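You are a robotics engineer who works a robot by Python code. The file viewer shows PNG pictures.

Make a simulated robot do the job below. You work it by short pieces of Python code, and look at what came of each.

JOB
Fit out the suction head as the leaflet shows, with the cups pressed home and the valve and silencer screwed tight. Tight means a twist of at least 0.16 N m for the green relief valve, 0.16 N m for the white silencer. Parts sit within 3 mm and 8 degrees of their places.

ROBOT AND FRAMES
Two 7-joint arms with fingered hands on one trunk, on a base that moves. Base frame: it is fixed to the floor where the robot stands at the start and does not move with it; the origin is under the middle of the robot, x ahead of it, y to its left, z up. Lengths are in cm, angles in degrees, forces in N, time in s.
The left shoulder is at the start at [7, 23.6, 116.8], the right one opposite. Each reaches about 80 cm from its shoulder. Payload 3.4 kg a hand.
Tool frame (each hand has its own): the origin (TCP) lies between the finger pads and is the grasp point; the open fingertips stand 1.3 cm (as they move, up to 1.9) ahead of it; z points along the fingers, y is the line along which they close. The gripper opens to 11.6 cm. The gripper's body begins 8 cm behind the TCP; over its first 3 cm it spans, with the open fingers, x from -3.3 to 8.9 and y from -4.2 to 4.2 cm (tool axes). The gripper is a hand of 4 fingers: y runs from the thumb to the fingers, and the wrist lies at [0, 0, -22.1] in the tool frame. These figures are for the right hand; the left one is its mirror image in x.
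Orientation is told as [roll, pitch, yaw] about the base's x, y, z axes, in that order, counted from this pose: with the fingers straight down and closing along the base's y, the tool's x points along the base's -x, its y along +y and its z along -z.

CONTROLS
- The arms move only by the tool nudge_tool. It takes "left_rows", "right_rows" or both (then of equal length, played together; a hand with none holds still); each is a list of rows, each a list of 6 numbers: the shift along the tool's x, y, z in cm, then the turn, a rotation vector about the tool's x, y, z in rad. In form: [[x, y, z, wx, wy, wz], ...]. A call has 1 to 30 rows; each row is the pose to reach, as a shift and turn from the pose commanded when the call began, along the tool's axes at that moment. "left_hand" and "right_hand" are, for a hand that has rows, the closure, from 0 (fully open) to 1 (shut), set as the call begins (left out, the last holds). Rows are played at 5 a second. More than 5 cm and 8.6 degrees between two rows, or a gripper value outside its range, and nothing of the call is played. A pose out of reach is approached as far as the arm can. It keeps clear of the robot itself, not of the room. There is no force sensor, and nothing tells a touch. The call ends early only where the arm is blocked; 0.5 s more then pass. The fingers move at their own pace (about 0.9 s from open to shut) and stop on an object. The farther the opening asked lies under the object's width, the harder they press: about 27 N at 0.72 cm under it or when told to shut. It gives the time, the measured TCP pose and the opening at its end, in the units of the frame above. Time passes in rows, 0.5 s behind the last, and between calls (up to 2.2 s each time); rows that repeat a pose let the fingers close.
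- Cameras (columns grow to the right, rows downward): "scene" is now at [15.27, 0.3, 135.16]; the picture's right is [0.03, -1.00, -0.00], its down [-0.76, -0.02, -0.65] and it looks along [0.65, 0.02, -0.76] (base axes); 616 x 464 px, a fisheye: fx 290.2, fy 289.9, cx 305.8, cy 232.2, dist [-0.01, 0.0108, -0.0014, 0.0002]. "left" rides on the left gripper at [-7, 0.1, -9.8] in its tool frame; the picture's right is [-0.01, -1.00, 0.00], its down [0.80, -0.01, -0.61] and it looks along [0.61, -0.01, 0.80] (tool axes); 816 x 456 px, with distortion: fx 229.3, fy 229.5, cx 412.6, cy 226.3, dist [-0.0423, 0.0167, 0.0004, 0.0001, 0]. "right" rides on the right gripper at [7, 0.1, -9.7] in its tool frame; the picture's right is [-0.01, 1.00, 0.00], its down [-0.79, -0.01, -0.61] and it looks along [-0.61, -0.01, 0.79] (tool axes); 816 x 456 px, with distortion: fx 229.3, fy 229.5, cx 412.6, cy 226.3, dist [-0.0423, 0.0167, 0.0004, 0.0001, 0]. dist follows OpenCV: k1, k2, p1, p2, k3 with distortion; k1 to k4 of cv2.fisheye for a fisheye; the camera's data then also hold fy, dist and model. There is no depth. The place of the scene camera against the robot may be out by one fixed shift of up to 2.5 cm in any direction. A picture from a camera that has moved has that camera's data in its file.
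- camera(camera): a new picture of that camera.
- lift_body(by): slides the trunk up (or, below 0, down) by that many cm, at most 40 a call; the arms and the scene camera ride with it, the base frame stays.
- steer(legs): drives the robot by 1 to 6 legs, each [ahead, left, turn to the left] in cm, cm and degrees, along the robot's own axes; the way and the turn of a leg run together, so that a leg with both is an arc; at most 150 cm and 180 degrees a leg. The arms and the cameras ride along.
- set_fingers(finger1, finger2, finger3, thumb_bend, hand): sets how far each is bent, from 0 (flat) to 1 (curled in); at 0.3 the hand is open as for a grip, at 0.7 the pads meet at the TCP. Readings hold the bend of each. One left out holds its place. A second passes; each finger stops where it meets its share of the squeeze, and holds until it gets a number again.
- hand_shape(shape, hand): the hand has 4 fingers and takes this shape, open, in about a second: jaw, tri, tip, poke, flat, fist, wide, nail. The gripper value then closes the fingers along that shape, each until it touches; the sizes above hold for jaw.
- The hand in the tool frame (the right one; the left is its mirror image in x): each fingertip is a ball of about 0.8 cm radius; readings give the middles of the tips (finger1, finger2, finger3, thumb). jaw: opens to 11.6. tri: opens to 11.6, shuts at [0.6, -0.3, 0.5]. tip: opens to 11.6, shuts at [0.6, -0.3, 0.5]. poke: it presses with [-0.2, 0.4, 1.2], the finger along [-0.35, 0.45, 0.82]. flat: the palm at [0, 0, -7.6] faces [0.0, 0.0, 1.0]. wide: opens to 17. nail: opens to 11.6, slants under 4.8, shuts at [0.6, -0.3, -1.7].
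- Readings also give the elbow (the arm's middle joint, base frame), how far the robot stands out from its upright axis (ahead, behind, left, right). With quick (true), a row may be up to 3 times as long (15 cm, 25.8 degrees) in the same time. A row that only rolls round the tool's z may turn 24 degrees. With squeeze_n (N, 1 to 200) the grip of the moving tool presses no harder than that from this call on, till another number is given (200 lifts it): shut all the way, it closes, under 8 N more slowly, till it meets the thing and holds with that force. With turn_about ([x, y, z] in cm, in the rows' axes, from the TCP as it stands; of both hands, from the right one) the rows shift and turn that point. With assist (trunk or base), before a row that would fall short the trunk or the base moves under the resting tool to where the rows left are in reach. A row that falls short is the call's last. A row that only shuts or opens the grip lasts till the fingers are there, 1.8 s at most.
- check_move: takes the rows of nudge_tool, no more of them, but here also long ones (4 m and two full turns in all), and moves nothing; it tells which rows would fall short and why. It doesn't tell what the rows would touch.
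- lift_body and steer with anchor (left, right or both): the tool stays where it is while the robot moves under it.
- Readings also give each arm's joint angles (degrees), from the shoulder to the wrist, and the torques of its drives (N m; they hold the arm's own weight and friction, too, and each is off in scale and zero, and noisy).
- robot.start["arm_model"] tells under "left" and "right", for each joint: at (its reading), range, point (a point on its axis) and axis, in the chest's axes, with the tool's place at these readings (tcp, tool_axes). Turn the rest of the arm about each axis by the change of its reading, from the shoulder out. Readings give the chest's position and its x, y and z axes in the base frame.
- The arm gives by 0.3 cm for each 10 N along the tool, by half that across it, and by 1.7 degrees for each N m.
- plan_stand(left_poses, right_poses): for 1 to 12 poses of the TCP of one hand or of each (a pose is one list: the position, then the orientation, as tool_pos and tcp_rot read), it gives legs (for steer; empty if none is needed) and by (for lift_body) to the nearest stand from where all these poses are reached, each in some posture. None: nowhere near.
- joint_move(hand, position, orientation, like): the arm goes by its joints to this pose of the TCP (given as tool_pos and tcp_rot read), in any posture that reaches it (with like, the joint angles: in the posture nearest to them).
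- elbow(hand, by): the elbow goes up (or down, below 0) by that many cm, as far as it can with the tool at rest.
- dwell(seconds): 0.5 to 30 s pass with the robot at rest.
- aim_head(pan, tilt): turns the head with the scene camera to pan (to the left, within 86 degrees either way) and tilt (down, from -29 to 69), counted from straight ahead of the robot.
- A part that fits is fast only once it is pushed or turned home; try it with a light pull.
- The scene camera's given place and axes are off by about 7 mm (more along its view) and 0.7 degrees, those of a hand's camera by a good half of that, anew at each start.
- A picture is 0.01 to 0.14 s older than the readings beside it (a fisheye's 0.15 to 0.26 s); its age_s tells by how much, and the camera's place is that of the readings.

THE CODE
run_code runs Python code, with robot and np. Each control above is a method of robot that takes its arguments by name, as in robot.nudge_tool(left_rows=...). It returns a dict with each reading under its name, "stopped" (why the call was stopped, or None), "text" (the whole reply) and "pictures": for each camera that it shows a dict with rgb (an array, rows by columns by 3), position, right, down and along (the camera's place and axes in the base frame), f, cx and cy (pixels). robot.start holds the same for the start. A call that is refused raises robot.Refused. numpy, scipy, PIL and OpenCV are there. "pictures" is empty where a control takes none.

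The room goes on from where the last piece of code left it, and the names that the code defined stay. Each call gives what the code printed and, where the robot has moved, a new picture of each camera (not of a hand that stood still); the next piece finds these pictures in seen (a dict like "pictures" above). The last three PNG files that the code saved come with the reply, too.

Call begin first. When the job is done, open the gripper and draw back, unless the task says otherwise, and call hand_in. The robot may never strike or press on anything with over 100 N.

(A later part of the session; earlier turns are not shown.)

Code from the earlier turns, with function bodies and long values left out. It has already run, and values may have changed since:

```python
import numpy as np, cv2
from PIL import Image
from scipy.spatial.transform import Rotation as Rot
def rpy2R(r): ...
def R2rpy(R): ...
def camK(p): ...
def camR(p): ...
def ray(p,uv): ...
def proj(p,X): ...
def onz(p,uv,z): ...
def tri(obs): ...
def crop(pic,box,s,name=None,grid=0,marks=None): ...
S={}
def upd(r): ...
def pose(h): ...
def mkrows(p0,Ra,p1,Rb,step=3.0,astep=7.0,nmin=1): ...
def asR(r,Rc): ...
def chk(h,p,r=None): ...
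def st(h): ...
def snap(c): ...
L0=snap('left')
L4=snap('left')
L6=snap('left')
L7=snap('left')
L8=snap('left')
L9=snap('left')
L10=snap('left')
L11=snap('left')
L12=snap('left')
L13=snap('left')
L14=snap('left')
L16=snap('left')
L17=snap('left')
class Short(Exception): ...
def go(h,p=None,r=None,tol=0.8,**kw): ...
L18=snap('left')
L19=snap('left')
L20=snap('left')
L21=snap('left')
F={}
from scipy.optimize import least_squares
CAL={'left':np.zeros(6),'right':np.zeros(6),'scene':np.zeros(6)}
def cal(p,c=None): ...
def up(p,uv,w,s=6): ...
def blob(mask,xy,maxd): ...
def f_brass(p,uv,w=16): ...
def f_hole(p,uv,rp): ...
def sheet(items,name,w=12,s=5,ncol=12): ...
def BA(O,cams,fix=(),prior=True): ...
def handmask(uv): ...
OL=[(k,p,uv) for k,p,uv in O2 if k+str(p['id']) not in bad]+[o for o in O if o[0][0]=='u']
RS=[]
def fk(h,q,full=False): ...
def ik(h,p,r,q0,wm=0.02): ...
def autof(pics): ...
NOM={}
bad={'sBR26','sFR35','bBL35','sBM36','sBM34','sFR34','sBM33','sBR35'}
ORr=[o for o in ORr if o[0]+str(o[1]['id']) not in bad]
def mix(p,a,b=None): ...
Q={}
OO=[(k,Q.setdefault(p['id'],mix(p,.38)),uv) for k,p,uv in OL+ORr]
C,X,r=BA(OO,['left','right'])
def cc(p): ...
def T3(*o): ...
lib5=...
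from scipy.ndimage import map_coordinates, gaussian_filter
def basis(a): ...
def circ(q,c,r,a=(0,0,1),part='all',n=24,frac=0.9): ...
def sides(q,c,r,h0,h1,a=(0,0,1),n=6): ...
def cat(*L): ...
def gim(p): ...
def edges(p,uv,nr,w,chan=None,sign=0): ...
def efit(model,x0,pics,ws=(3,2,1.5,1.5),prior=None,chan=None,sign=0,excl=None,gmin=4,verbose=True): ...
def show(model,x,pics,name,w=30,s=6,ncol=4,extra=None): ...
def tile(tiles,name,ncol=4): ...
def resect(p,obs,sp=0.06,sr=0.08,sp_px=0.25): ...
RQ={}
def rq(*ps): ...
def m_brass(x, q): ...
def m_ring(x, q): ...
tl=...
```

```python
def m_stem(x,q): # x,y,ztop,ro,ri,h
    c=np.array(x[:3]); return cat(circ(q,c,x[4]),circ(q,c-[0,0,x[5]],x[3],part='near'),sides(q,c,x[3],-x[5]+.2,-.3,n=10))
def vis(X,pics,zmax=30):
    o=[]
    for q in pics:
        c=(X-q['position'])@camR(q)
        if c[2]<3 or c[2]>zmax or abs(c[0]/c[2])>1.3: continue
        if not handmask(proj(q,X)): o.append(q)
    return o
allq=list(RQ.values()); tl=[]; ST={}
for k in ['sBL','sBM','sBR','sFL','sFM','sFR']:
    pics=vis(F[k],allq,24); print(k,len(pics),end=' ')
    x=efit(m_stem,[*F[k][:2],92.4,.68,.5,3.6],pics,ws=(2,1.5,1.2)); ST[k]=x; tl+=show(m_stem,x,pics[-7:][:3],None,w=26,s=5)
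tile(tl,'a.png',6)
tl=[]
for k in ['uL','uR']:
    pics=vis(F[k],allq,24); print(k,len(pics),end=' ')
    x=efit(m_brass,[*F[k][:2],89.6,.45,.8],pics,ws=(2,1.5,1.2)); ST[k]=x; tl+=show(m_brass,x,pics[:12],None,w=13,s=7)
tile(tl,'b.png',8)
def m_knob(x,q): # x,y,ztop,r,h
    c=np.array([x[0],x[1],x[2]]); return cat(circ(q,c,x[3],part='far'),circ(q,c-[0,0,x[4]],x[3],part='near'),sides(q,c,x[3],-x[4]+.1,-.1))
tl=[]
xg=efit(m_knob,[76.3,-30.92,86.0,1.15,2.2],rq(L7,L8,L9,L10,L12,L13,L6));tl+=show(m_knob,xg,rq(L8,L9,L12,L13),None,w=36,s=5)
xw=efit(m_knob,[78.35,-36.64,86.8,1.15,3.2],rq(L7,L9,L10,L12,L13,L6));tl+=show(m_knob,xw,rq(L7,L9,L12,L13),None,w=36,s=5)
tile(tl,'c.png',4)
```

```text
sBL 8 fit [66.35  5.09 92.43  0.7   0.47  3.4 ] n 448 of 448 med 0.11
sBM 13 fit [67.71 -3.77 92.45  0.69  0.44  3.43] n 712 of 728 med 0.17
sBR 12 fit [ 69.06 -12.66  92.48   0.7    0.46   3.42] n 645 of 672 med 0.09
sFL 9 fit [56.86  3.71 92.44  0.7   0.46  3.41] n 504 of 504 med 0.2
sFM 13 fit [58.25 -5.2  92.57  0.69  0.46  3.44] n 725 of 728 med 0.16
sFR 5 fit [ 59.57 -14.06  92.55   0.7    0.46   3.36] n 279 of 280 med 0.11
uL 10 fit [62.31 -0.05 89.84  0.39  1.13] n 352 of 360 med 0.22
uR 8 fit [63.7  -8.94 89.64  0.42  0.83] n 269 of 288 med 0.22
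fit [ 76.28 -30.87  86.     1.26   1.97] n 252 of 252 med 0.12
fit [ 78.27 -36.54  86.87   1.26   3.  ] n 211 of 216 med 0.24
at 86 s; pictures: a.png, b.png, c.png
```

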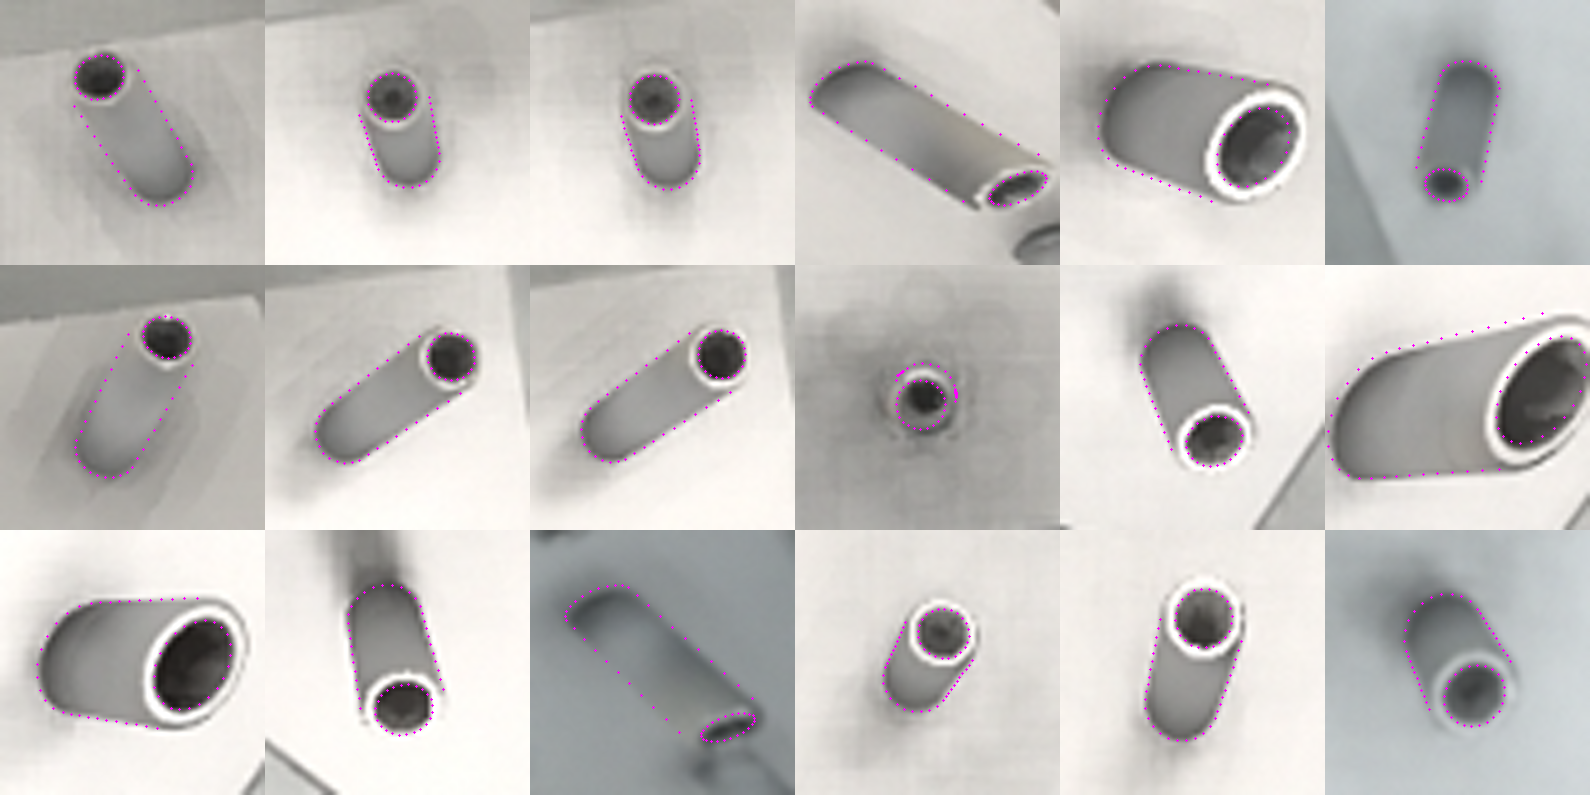

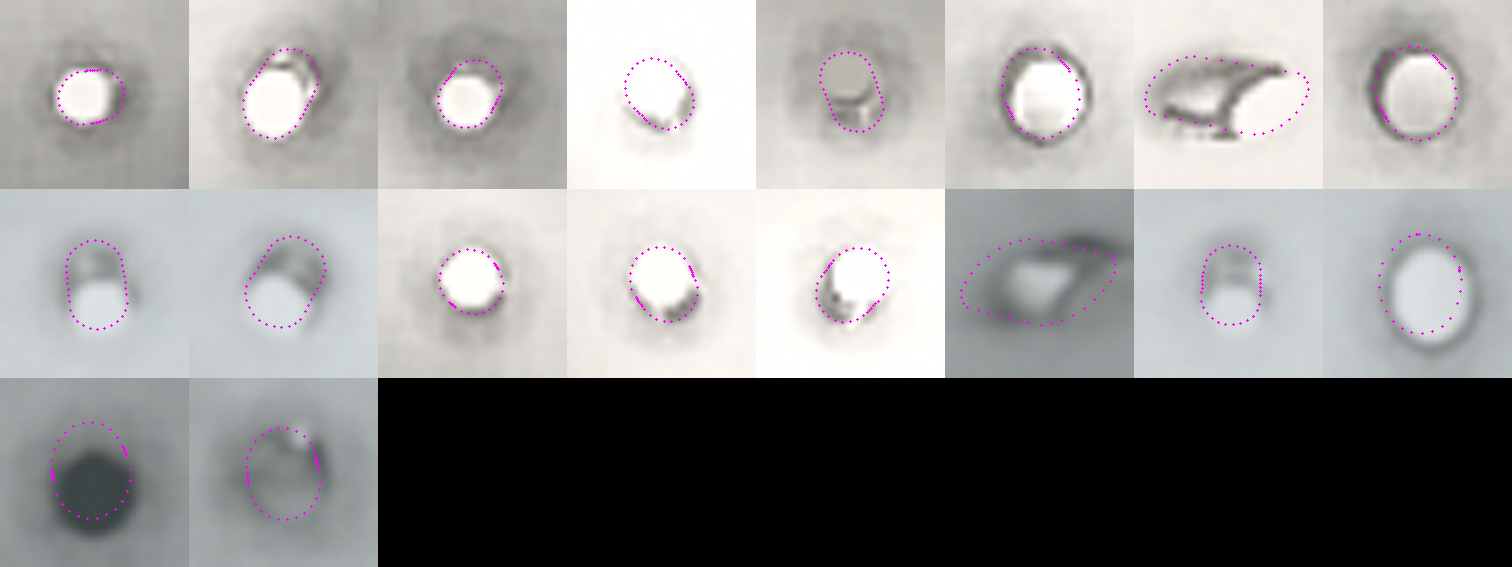

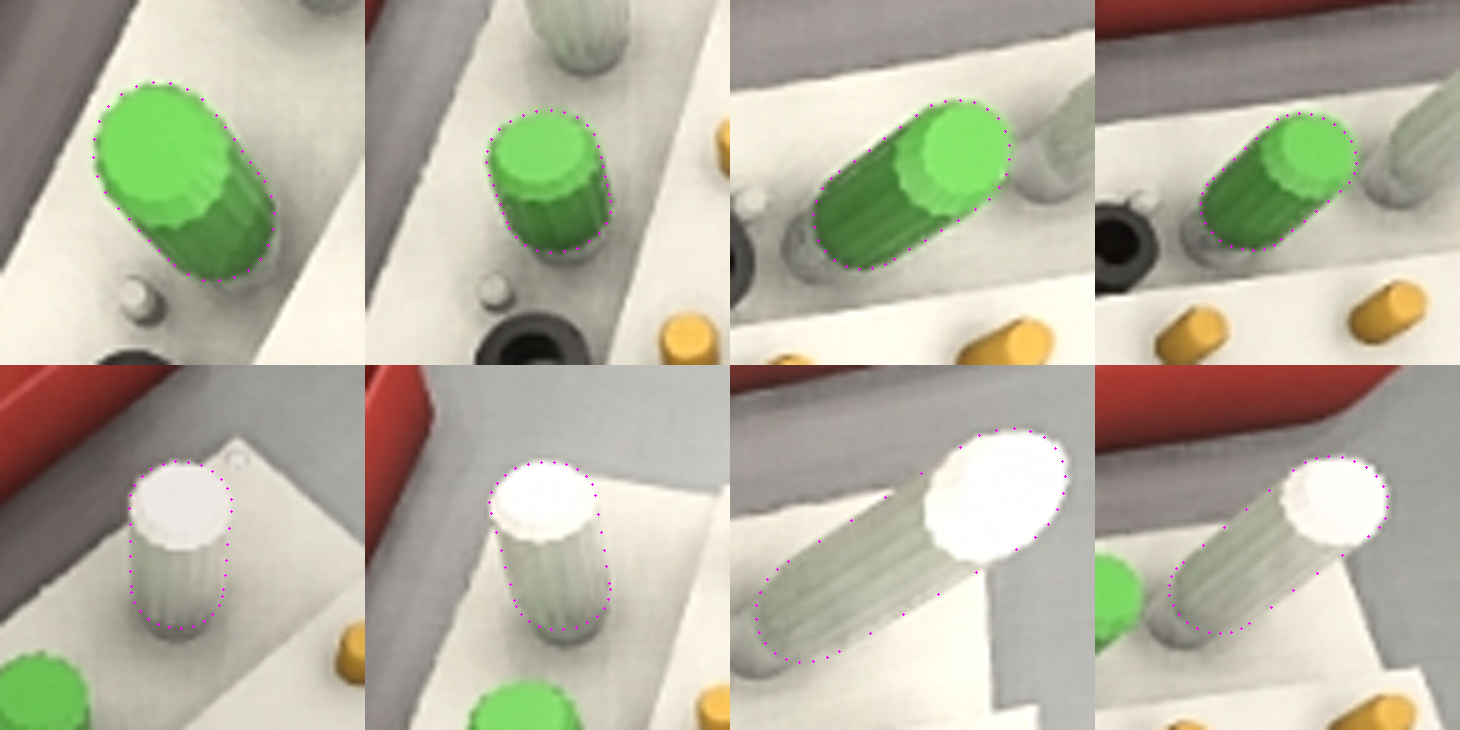

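```python
go('right',[62,-22,102],[0,0,90])
go('left',[60,6,104],[0,-20,-40])
go('left',[62,-8,103],[0,-65,-80])
def grip(h,v,n=1,**kw):
    o=upd(robot.nudge_tool(**{h+'_rows':[[0,0,0,0,0,0]]*n,h+'_hand':v},**kw)); 
    print(v,'w',S[h+'_width'],S[h+'_bend'],S[h+'_fingertips']); return o
tl=[]
for sh in ['tri','tip','nail']:
    upd(robot.hand_shape(shape=sh,hand='right')); print(sh,S['right_fingertips'])
    for v in (0.5,0.7,0.8,0.9):
        grip('right',v)
        if v==0.8:
            a=snap('right');b=snap('left'); tl+=[crop(a,(208,60,616,400),1.8),crop(b,(208,0,616,340),1.8)]
tile(tl,'a.png',2)
```

```text
right t 88.2 pos [62.18, -21.9, 102.35] rot [-0.1, 0.5, 90.1] w 11.61 q [73.9, 53.8, -70.8, 121.0, -95.4, 100.4, 65.1]
left t 90.2 pos [59.95, 5.65, 103.96] rot [-0.1, -19.7, -39.8] w 11.58 q [104.9, 52.9, -101.7, 136.2, -97.7, 69.3, -44.7]
left t 92.7 pos [62.37, -7.65, 103.01] rot [0.6, -65.3, -81.0] w 11.58 q [80.4, 51.1, -102.1, 122.2, -77.3, 13.3, -121.3]
tri [[1.89, 6.6, 0.52], [-1.95, 6.66, 0.47], [-1.92, -6.64, 0.5], [1.85, -6.62, 0.45]]
0.5 w 5.73 [0.5, 0.5, 0.5, 0.5] [[1.91, 3.74, 0.44], [-1.91, 3.74, 0.55], [-1.85, -3.71, 0.55], [1.93, -3.72, 0.46]]
0.7 w 3.48 [0.59, 0.59, 0.59, 0.58] [[1.88, 2.52, 0.39], [-1.9, 2.51, 0.43], [-1.92, -2.47, 0.45], [1.88, -2.5, 0.39]]
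0.8 w 2.02 [0.68, 0.68, 0.68, 0.64] [[1.9, 1.25, 0.16], [-1.86, 1.2, 0.21], [-1.95, -1.24, 0.24], [1.87, -1.46, 0.31]]
0.9 w 0.99 [0.7, 0.7, 0.7, 0.67] [[1.87, 0.92, 0.29], [-1.89, 0.81, 0.31], [-1.86, -0.84, 0.34], [1.82, -1.15, 0.42]]
tip [[1.93, 6.42, 0.5], [-1.87, 6.32, 0.51], [-1.9, -6.42, 0.53], [1.98, -6.59, 0.44]]
0.5 w 5.71 [0.5, 0.51, 0.5, 0.5] [[1.84, 3.66, 0.49], [-1.93, 3.57, 0.49], [-1.88, -3.64, 0.46], [1.88, -3.7, 0.47]]
0.7 w 3.51 [0.59, 0.58, 0.59, 0.58] [[1.92, 2.4, 0.44], [-1.84, 2.49, 0.51], [-1.93, -2.39, 0.41], [1.92, -2.43, 0.49]]
0.8 w 2.37 [0.63, 0.63, 0.63, 0.62] [[1.92, 1.8, 0.45], [-1.88, 1.79, 0.37], [-1.92, -1.8, 0.41], [1.91, -1.9, 0.35]]
0.9 w 1.2 [0.67, 0.67, 0.67, 0.66] [[1.91, 1.34, 0.44], [-1.93, 1.23, 0.34], [-1.93, -1.26, 0.4], [1.92, -1.38, 0.38]]
nail [[1.89, 6.48, 0.49], [-1.88, 6.39, 0.54], [-1.96, -6.3, 0.48], [1.89, -6.49, 0.48]]
0.5 w 5.83 [0.51, 0.51, 0.52, 0.48] [[1.9, 3.6, -0.67], [-1.87, 3.59, -0.76], [-1.88, -3.61, -0.71], [1.89, -3.73, -0.65]]
0.7 w 3.36 [0.62, 0.62, 0.62, 0.48] [[1.82, 2.34, -1.68], [-1.86, 2.57, -1.66], [-1.89, -2.38, -1.67], [1.99, -2.47, -1.76]]
0.8 w 2.31 [0.68, 0.67, 0.68, 0.48] [[1.88, 2.01, -1.88], [-1.9, 1.93, -1.81], [-1.85, -1.88, -1.77], [1.87, -1.84, -1.81]]
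0.9 w 1.19 [0.73, 0.72, 0.73, 0.48] [[1.85, 1.28, -1.89], [-1.86, 1.25, -1.92], [-1.92, -1.35, -1.93], [1.85, -1.32, -1.78]]
at 111 s; pictures: scene, right, left, a.png
```

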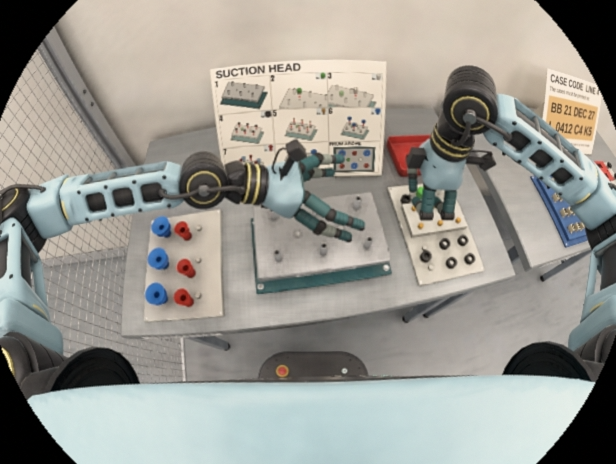

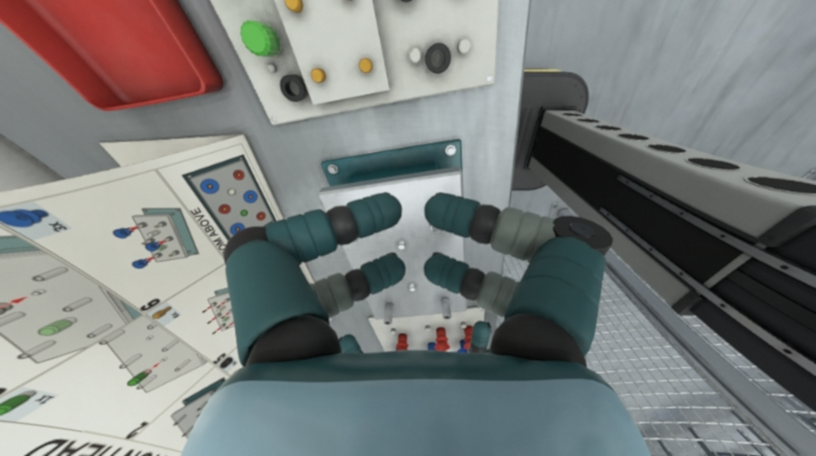

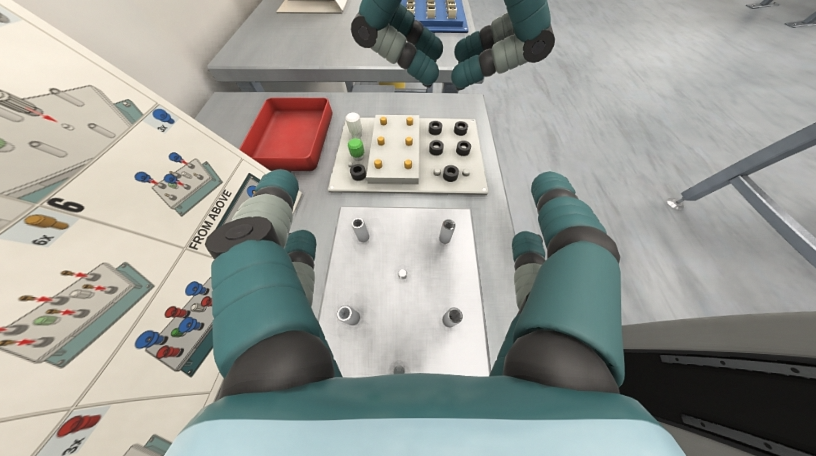

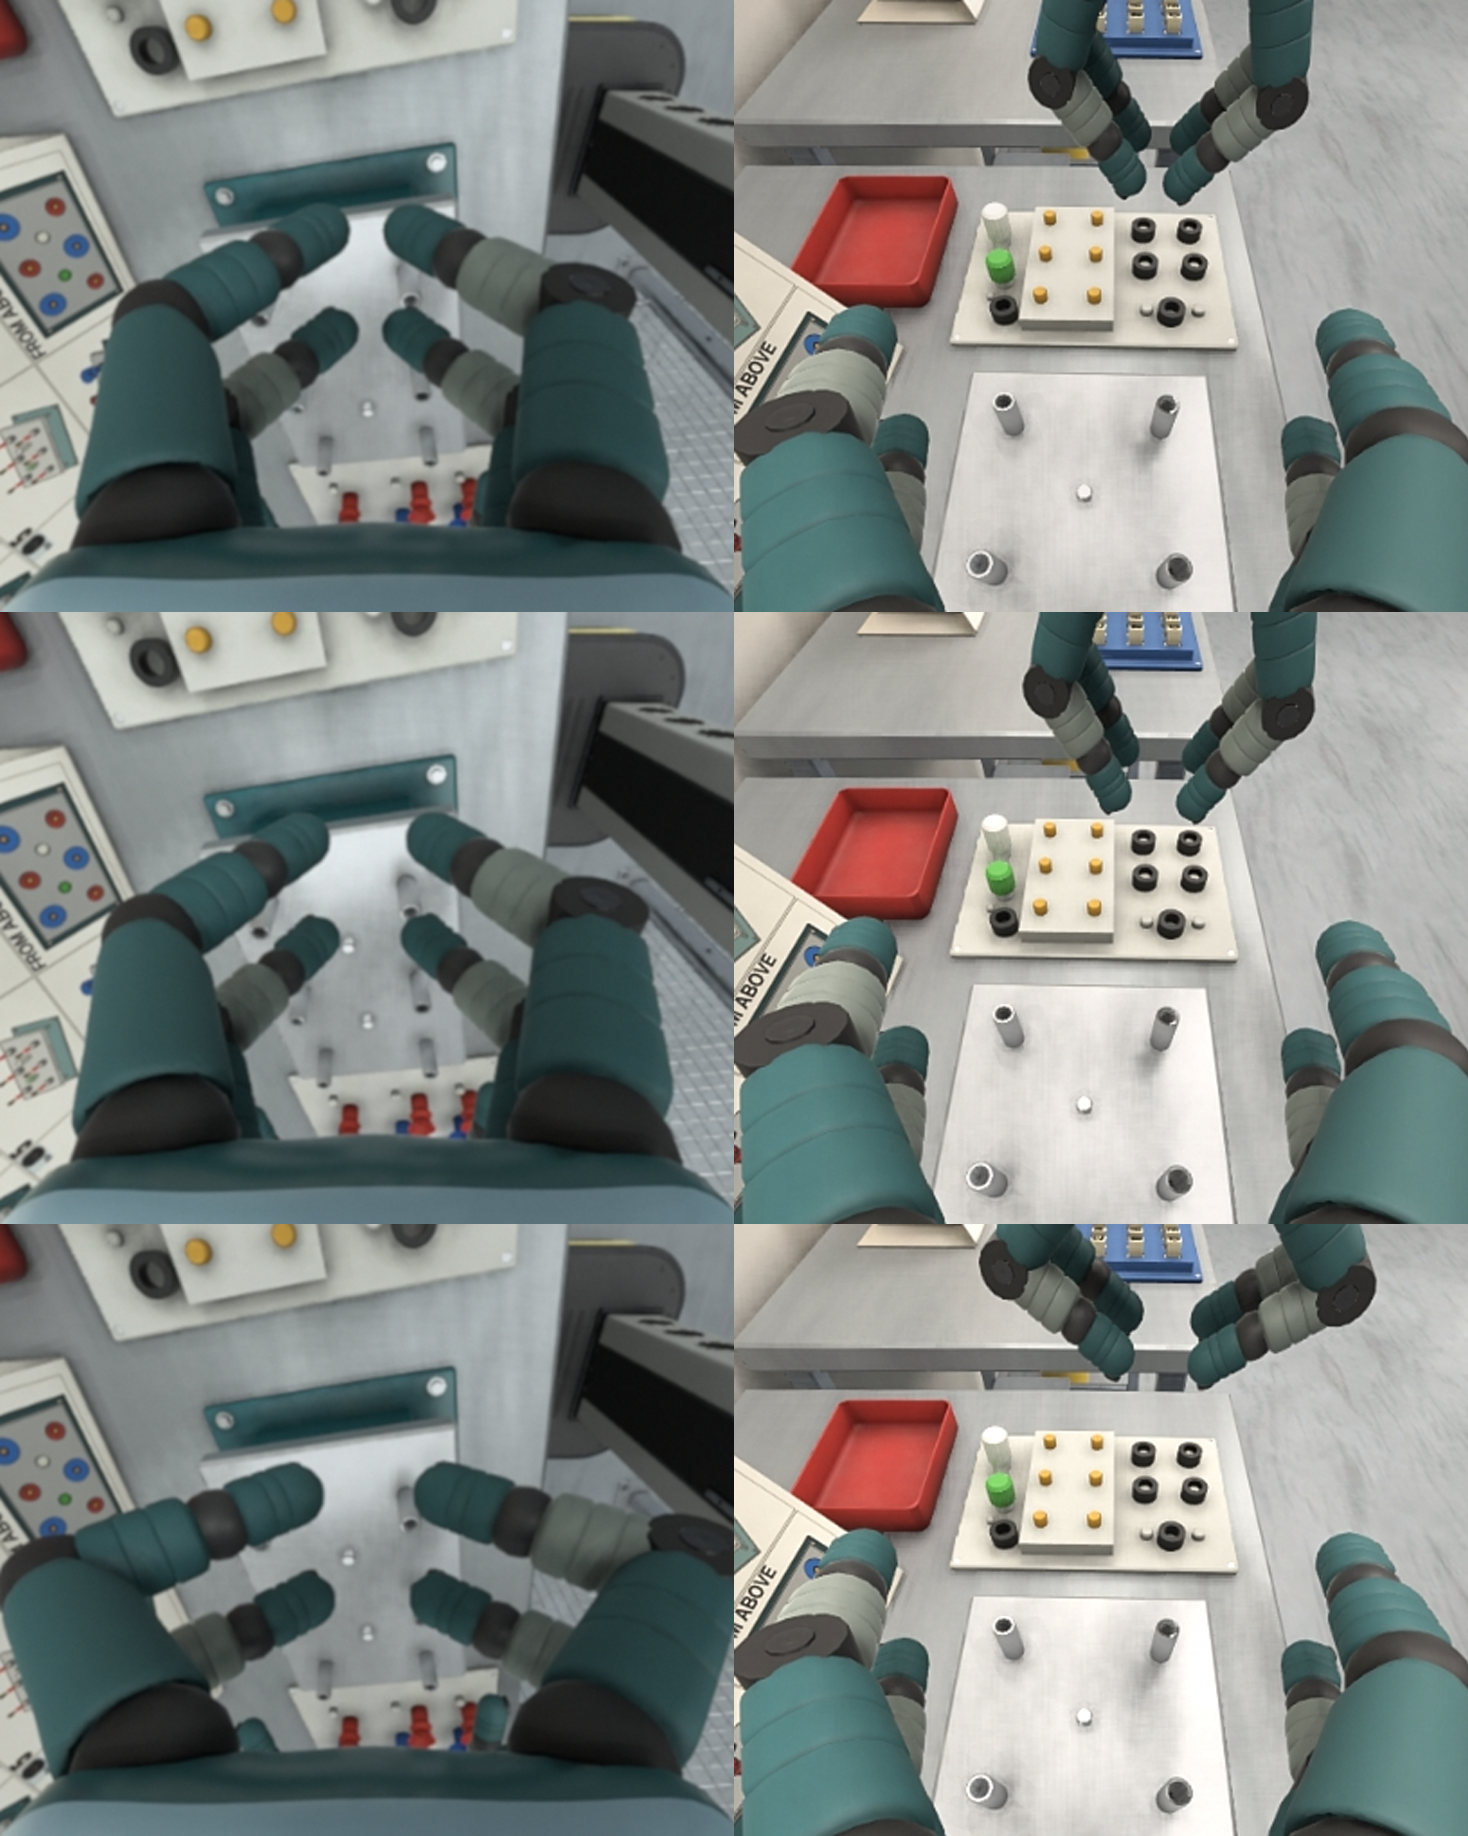

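```python
upd(robot.hand_shape(shape='jaw',hand='right'))
go('left',[62,-12,100],[0,-80,-80])
def sf(h,f1=None,f2=None,f3=None,th=None,pr=True):
    a={k:v for k,v in dict(finger1=f1,finger2=f2,finger3=f3,thumb_bend=th).items() if v is not None}
    o=upd(robot.set_fingers(hand=h,**a))
    if pr: print(a,'w',S[h+'_width'],S[h+'_bend'],S[h+'_fingertips'])
    return o
tl=[]
for v in [(0.6,0.0,0.0,0.6),(0.62,0.15,0.15,0.62),(0.65,0.85,0.85,0.65),(0.65,1,1,0.65)]:
    sf('right',*v); a=snap('right');b=snap('left'); tl+=[crop(a,(208,100,616,380),1.6),crop(b,(208,0,616,280),1.6)]
tile(tl,'a.png',2)
```

```text
left t 113.2 pos [61.61, -11.93, 100.16] rot [-0.8, -79.7, -79.3] w 11.58 q [43.5, 43.0, -76.5, 113.4, -62.3, 13.5, -157.4]
{'finger1': 0.6, 'finger2': 0.0, 'finger3': 0.0, 'thumb_bend': 0.6} w 3.8 [0.54, 0.0, 0.0, 0.6] [[1.98, 2.97, 0.81], [-1.87, 9.28, -1.13], [-1.94, -9.27, -1.19], [1.83, -2.3, 0.47]]
{'finger1': 0.62, 'finger2': 0.15, 'finger3': 0.15, 'thumb_bend': 0.62} w 2.48 [0.62, 0.14, 0.08, 0.62] [[1.96, 1.97, 0.47], [-1.89, 8.08, -0.3], [-1.89, -8.62, -0.52], [1.92, -1.97, 0.46]]
{'finger1': 0.65, 'finger2': 0.85, 'finger3': 0.85, 'thumb_bend': 0.65} w 1.55 [0.65, 0.56, 0.48, 0.65] [[1.9, 1.55, 0.53], [-1.83, 2.63, 1.11], [-1.93, -3.86, 1.32], [1.95, -1.44, 0.42]]
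{'finger1': 0.65, 'finger2': 1, 'finger3': 1, 'thumb_bend': 0.65} w 1.55 [0.65, 0.75, 0.66, 0.65] [[1.9, 1.55, 0.53], [-1.92, -0.24, 0.03], [-1.94, -1.11, 1.0], [1.95, -1.44, 0.42]]
at 119 s; pictures: scene, right, left, a.png
```

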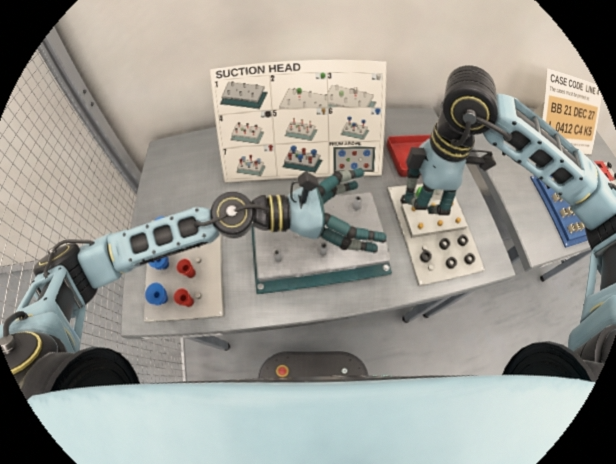

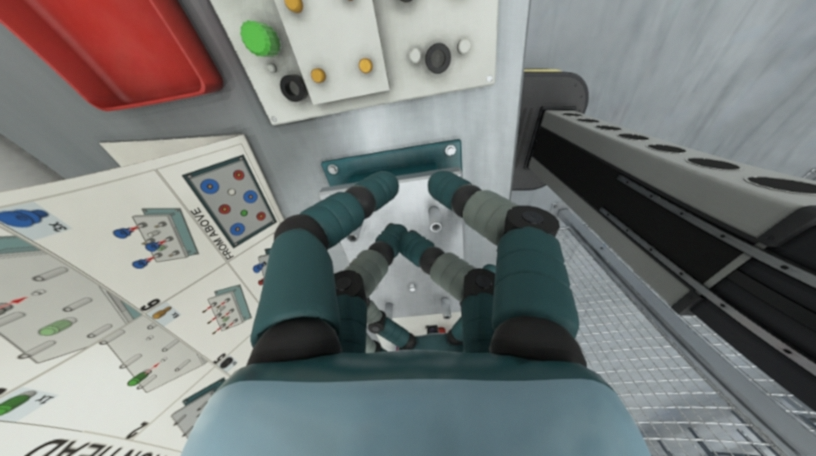

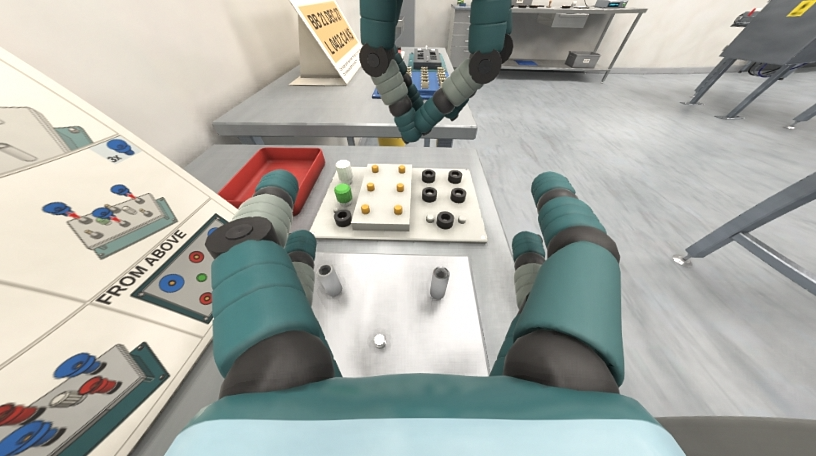

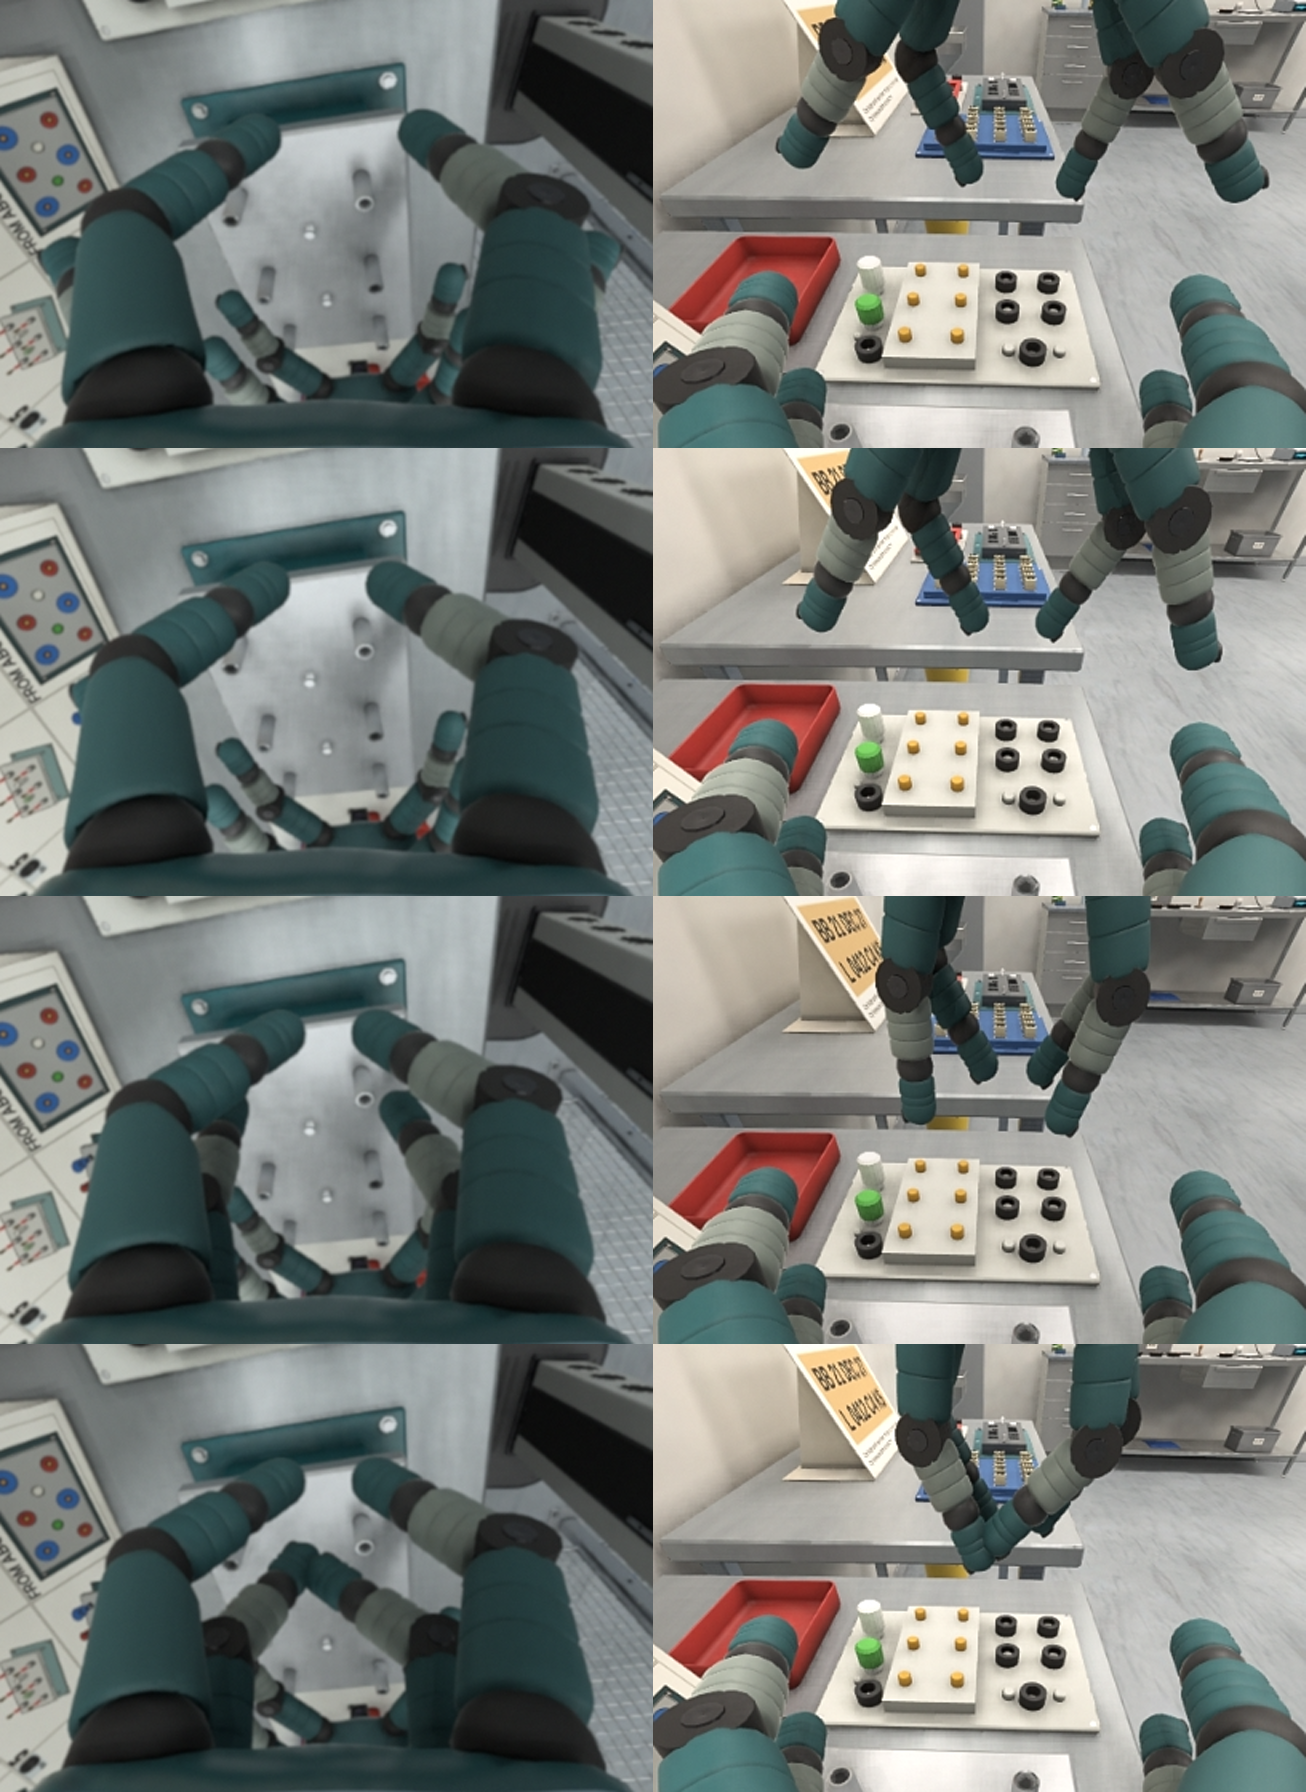

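```python
tl=[]
sf('right',0.6,0.6,0.3,0.6); sf('right',None,1.0,0.3,None); sf('right',None,1.0,0.3,None); sf('right',None,1.0,0.3,None)
a=snap('right');b=snap('left'); tl+=[crop(a,(208,100,616,380),1.6),crop(b,(208,0,616,280),1.6)]
for i in range(4): sf('right',None,None,1.0,None)
a=snap('right');b=snap('left'); tl+=[crop(a,(208,100,616,380),1.6),crop(b,(208,0,616,280),1.6)]
tile(tl,'a.png',2)
```

```text
{'finger1': 0.6, 'finger2': 0.6, 'finger3': 0.3, 'thumb_bend': 0.6} w 2.96 [0.6, 0.6, 0.33, 0.61] [[1.97, 2.17, 0.52], [-1.95, 2.21, 0.58], [-1.87, -6.15, 0.63], [1.89, -2.25, 0.5]]
{'finger2': 1.0, 'finger3': 0.3} w 2.96 [0.6, 0.88, 0.3, 0.61] [[1.97, 2.17, 0.52], [-1.75, -1.95, -1.73], [-1.96, -6.57, 0.48], [1.89, -2.25, 0.5]]
{'finger2': 1.0, 'finger3': 0.3} w 2.96 [0.6, 0.99, 0.3, 0.61] [[1.97, 2.17, 0.52], [-1.98, -2.14, -3.93], [-1.96, -6.57, 0.48], [1.89, -2.25, 0.5]]
{'finger2': 1.0, 'finger3': 0.3} w 2.96 [0.6, 1.0, 0.3, 0.61] [[1.97, 2.17, 0.52], [-1.93, -2.11, -4.11], [-1.96, -6.57, 0.48], [1.89, -2.25, 0.5]]
{'finger3': 1.0} w 2.96 [0.6, 0.99, 0.64, 0.61] [[1.97, 2.17, 0.52], [-1.93, -2.11, -4.11], [-1.91, -1.56, 0.83], [1.89, -2.25, 0.5]]
{'finger3': 1.0} w 2.96 [0.6, 0.99, 0.8, 0.61] [[1.97, 2.17, 0.52], [-1.86, -1.79, -4.21], [-1.84, 0.83, -0.82], [1.89, -2.25, 0.5]]
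{'finger3': 1.0} w 2.96 [0.6, 1.0, 0.86, 0.61] [[1.97, 2.17, 0.52], [-1.87, -1.83, -4.37], [-1.88, 1.27, -1.96], [1.89, -2.25, 0.5]]
{'finger3': 1.0} w 2.96 [0.6, 1.0, 0.87, 0.61] [[1.97, 2.17, 0.52], [-1.83, -1.96, -4.51], [-1.93, 1.3, -1.95], [1.89, -2.25, 0.5]]
at 130 s; pictures: scene, right, a.png
```

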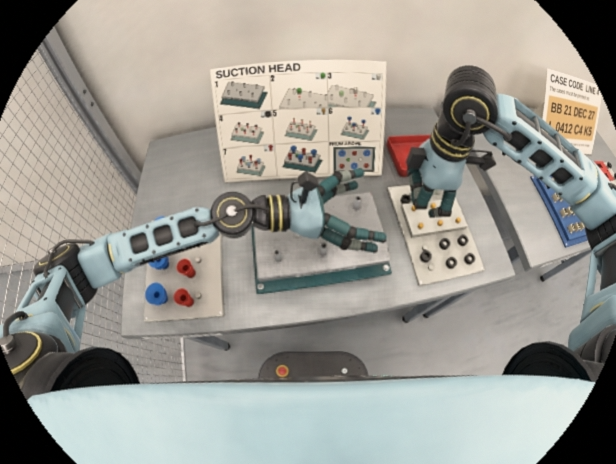

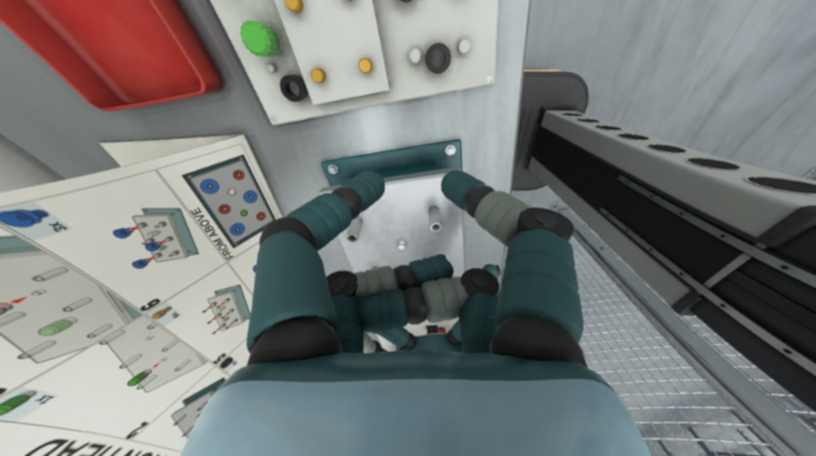

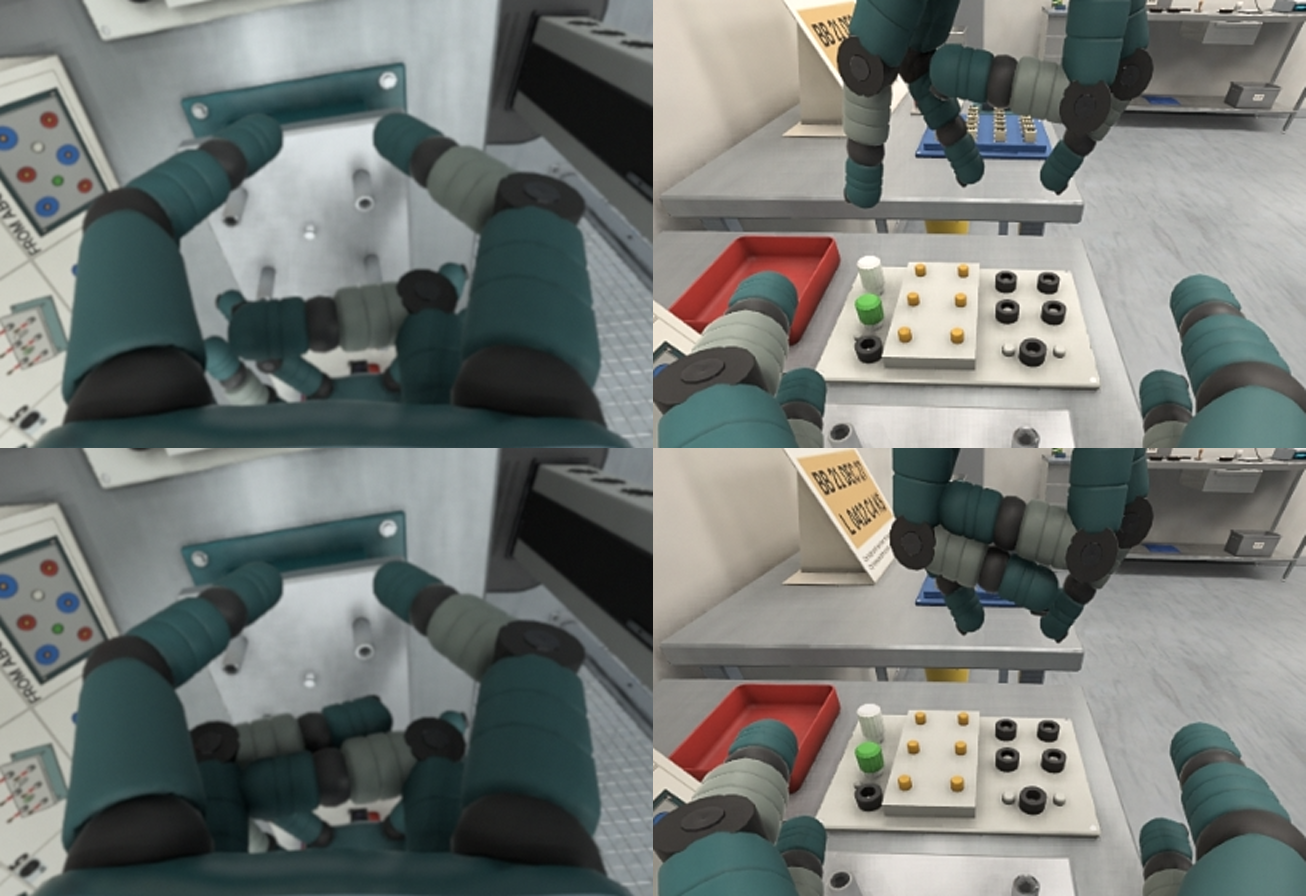

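```python
sf('right',None,None,0.85,None)
def tcp_est(h,p):
    # best tool pose: blend of the reading and of the pose implied by the camera
    q=mix(p,.38); R=camR(q)@NOM[h][1].T; return q['position']-R@NOM[h][0],R
def ball(q,c,r,n=24):
    v=c-q['position']; return circ(q,c,r,v,n=n)
a=snap('right');b=snap('left')
pp,RR=tcp_est('right',a); tips=[pp+RR@np.array(t) for t in S['right_fingertips']]
tl=[]
for q in (cc(a),cc(b)):
    for i in (0,3):
        tl+=show(lambda x,q:ball(q,tips[i],0.8),None,[q],None,w=32,s=7)
tile(tl,'a.png',2)
```

```text
{'finger3': 0.85} w 2.96 [0.6, 1.0, 0.82, 0.61] [[1.97, 2.17, 0.52], [-1.95, -1.92, -4.45], [-1.82, 0.96, -1.35], [1.89, -2.25, 0.5]]
at 130 s; pictures: scene, a.png
```

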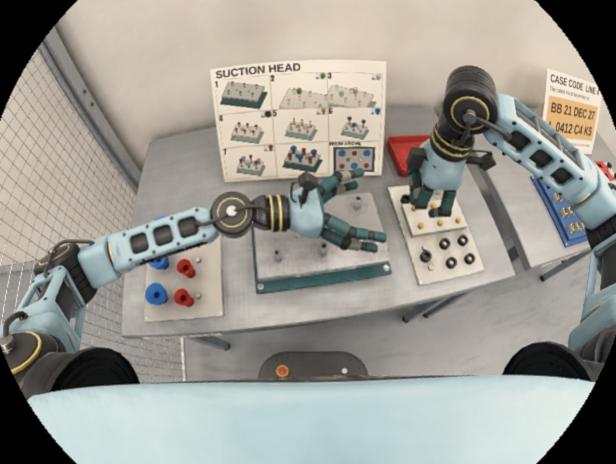

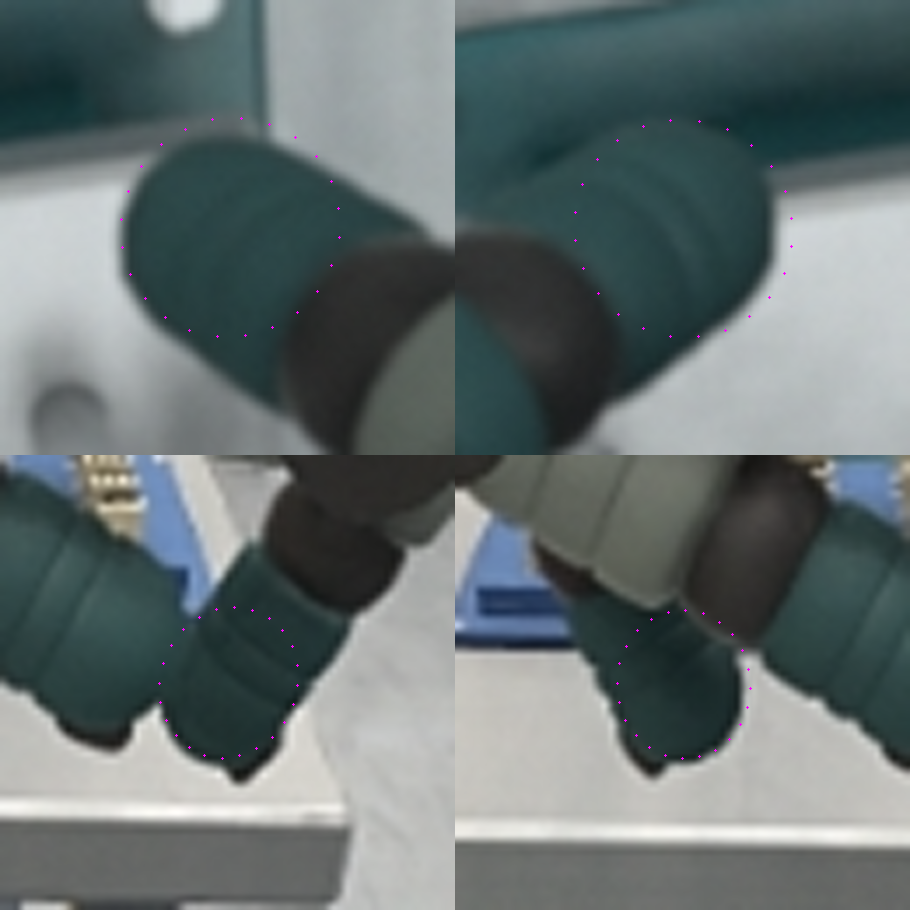

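```python
print('fence feet',onz(cc(L0),(362,213),0),onz(cc(L0),(398,320),0),onz(cc(L21),(212,132),0))
print('bin',T3((L7,(332,107)),(L9,(295,173))),T3((L7,(423,38)),(L9,(338,79))))
keys=['sBL','sBM','sBR','sFL','sFM','sFR']; loc={'sBL':(1,1),'sBM':(1,0),'sBR':(1,-1),'sFL':(-1,1),'sFM':(-1,0),'sFR':(-1,-1),'uL':(0,.5),'uR':(0,-.5)}
def grid(x,k):
    a=np.radians(x[2]); i,j=loc[k]; return x[:2]+i*x[3]*np.array([np.cos(a),np.sin(a)])+j*x[4]*np.array([-np.sin(a),np.cos(a)])
s=least_squares(lambda x:np.concatenate([grid(x,k)-ST[k][:2] for k in keys]),[63,-4.5,8.5,4.8,9]); print(s.x,np.abs(s.fun).max())
GX=s.x.copy(); GX[3]=4.8; GX[4]=9.0
G={k:grid(GX,k) for k in loc}; print(G)
ZS=92.47; ZP=89.06; ZT=82.82
for p,r in [([60,15,100],[0,-70,-90]),([58,14,100],[0,-65,-65])]:
    q,e=ik('left',np.array(p),r,np.array(S['left_joint angles'])); print(q,e,fk('left',q,True)[2][3]); chk('left',p,r)
```

```text
fence feet [-24.96  43.95   0.  ] [-144.92   25.29    0.  ] [-25.44  42.     0.  ]
bin (array([ 82.73, -26.87,  86.4 ]), [1.2, 1.4]) (array([ 86.05, -43.01,  85.69]), [0.8, 0.7])
[62.97 -4.48  8.61  4.79  8.98] 0.02886555569792648
{'sBL': array([66.37,  5.14]), 'sBM': array([67.71, -3.76]), 'sBR': array([ 69.06, -12.66]), 'sFL': array([56.88,  3.7 ]), 'sFM': array([58.22, -5.2 ]), 'sFR': array([ 59.57, -14.1 ]), 'uL': array([62.29, -0.03]), 'uR': array([63.64, -8.93])}
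[  -4.26   39.33    6.05  107.73  -70.14   88.46 -165.35] 0.0021808856403911017 [ 29.93  37.39 102.74]
every row is in reach
left fingertips at the last pose, as now bent (base frame): [[66.7, 13.7, 101.4], [66.7, 15.0, 97.9], [53.5, 15.0, 97.8], [53.5, 13.7, 101.4]]
[ 110.61  103.53 -141.1   133.41  -44.7    27.61 -172.  ] 0.011866877845267925 [ 25.03  46.81 120.14]
every row is in reach
left fingertips at the last pose, as now bent (base frame): [[64.6, 15.5, 101.3], [64.0, 16.9, 97.9], [52.0, 11.3, 97.8], [52.7, 9.9, 101.3]]
at 130 s; pictures: scene
```

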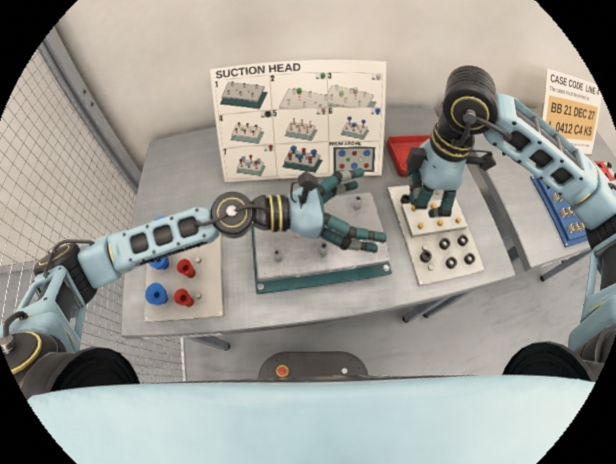

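```python
sf('right',None,None,0.88,None)
go('left',[62,-8,106],[0,-65,-75])
go('right',[64,-26,106],[0,0,120])
o=upd(robot.steer(legs=[[0,-5,0]])); print(S['robot x, y, heading'],S['chest position'],S['left_elbow'],S['right_elbow'])
chk('left',[60,10,101],[0,-62,-75])
```

```text
{'finger3': 0.88} w 2.96 [0.6, 1.0, 0.84, 0.61] [[1.97, 2.17, 0.52], [-1.95, -1.92, -4.45], [-1.87, 1.11, -1.58], [1.89, -2.25, 0.5]]
left t 133.3 pos [62.03, -8.18, 105.66] rot [0.2, -65.1, -75.2] w 11.58 q [114.2, 40.6, -133.0, 128.2, -53.5, -8.9, -125.2]
right t 134.8 pos [64.1, -26.02, 105.99] rot [-0.1, -0.3, 119.8] w 2.96 q [76.9, 58.6, -67.1, 116.7, -90.8, 103.2, 27.1]
[21.7, -8.85, 0.3] [22.09, -8.79, 123.85] [49.69, 30.72, 131.19] [45.17, -54.32, 121.21]
left hand would fall short: row 6 (row 6: joint 7 at its end (1 is at the shoulder); short by 2.9 cm and 0.0 degrees; another posture of the arm reaches the last pose; with assist the robot looks for a place from which the rows are in reach)
left fingertips at the last pose, as now bent (base frame): [[66.6, 10.4, 102.4], [66.2, 12.1, 99.0], [53.4, 8.6, 99.0], [53.9, 6.9, 102.4]]
at 137 s; pictures: scene, right, left
```

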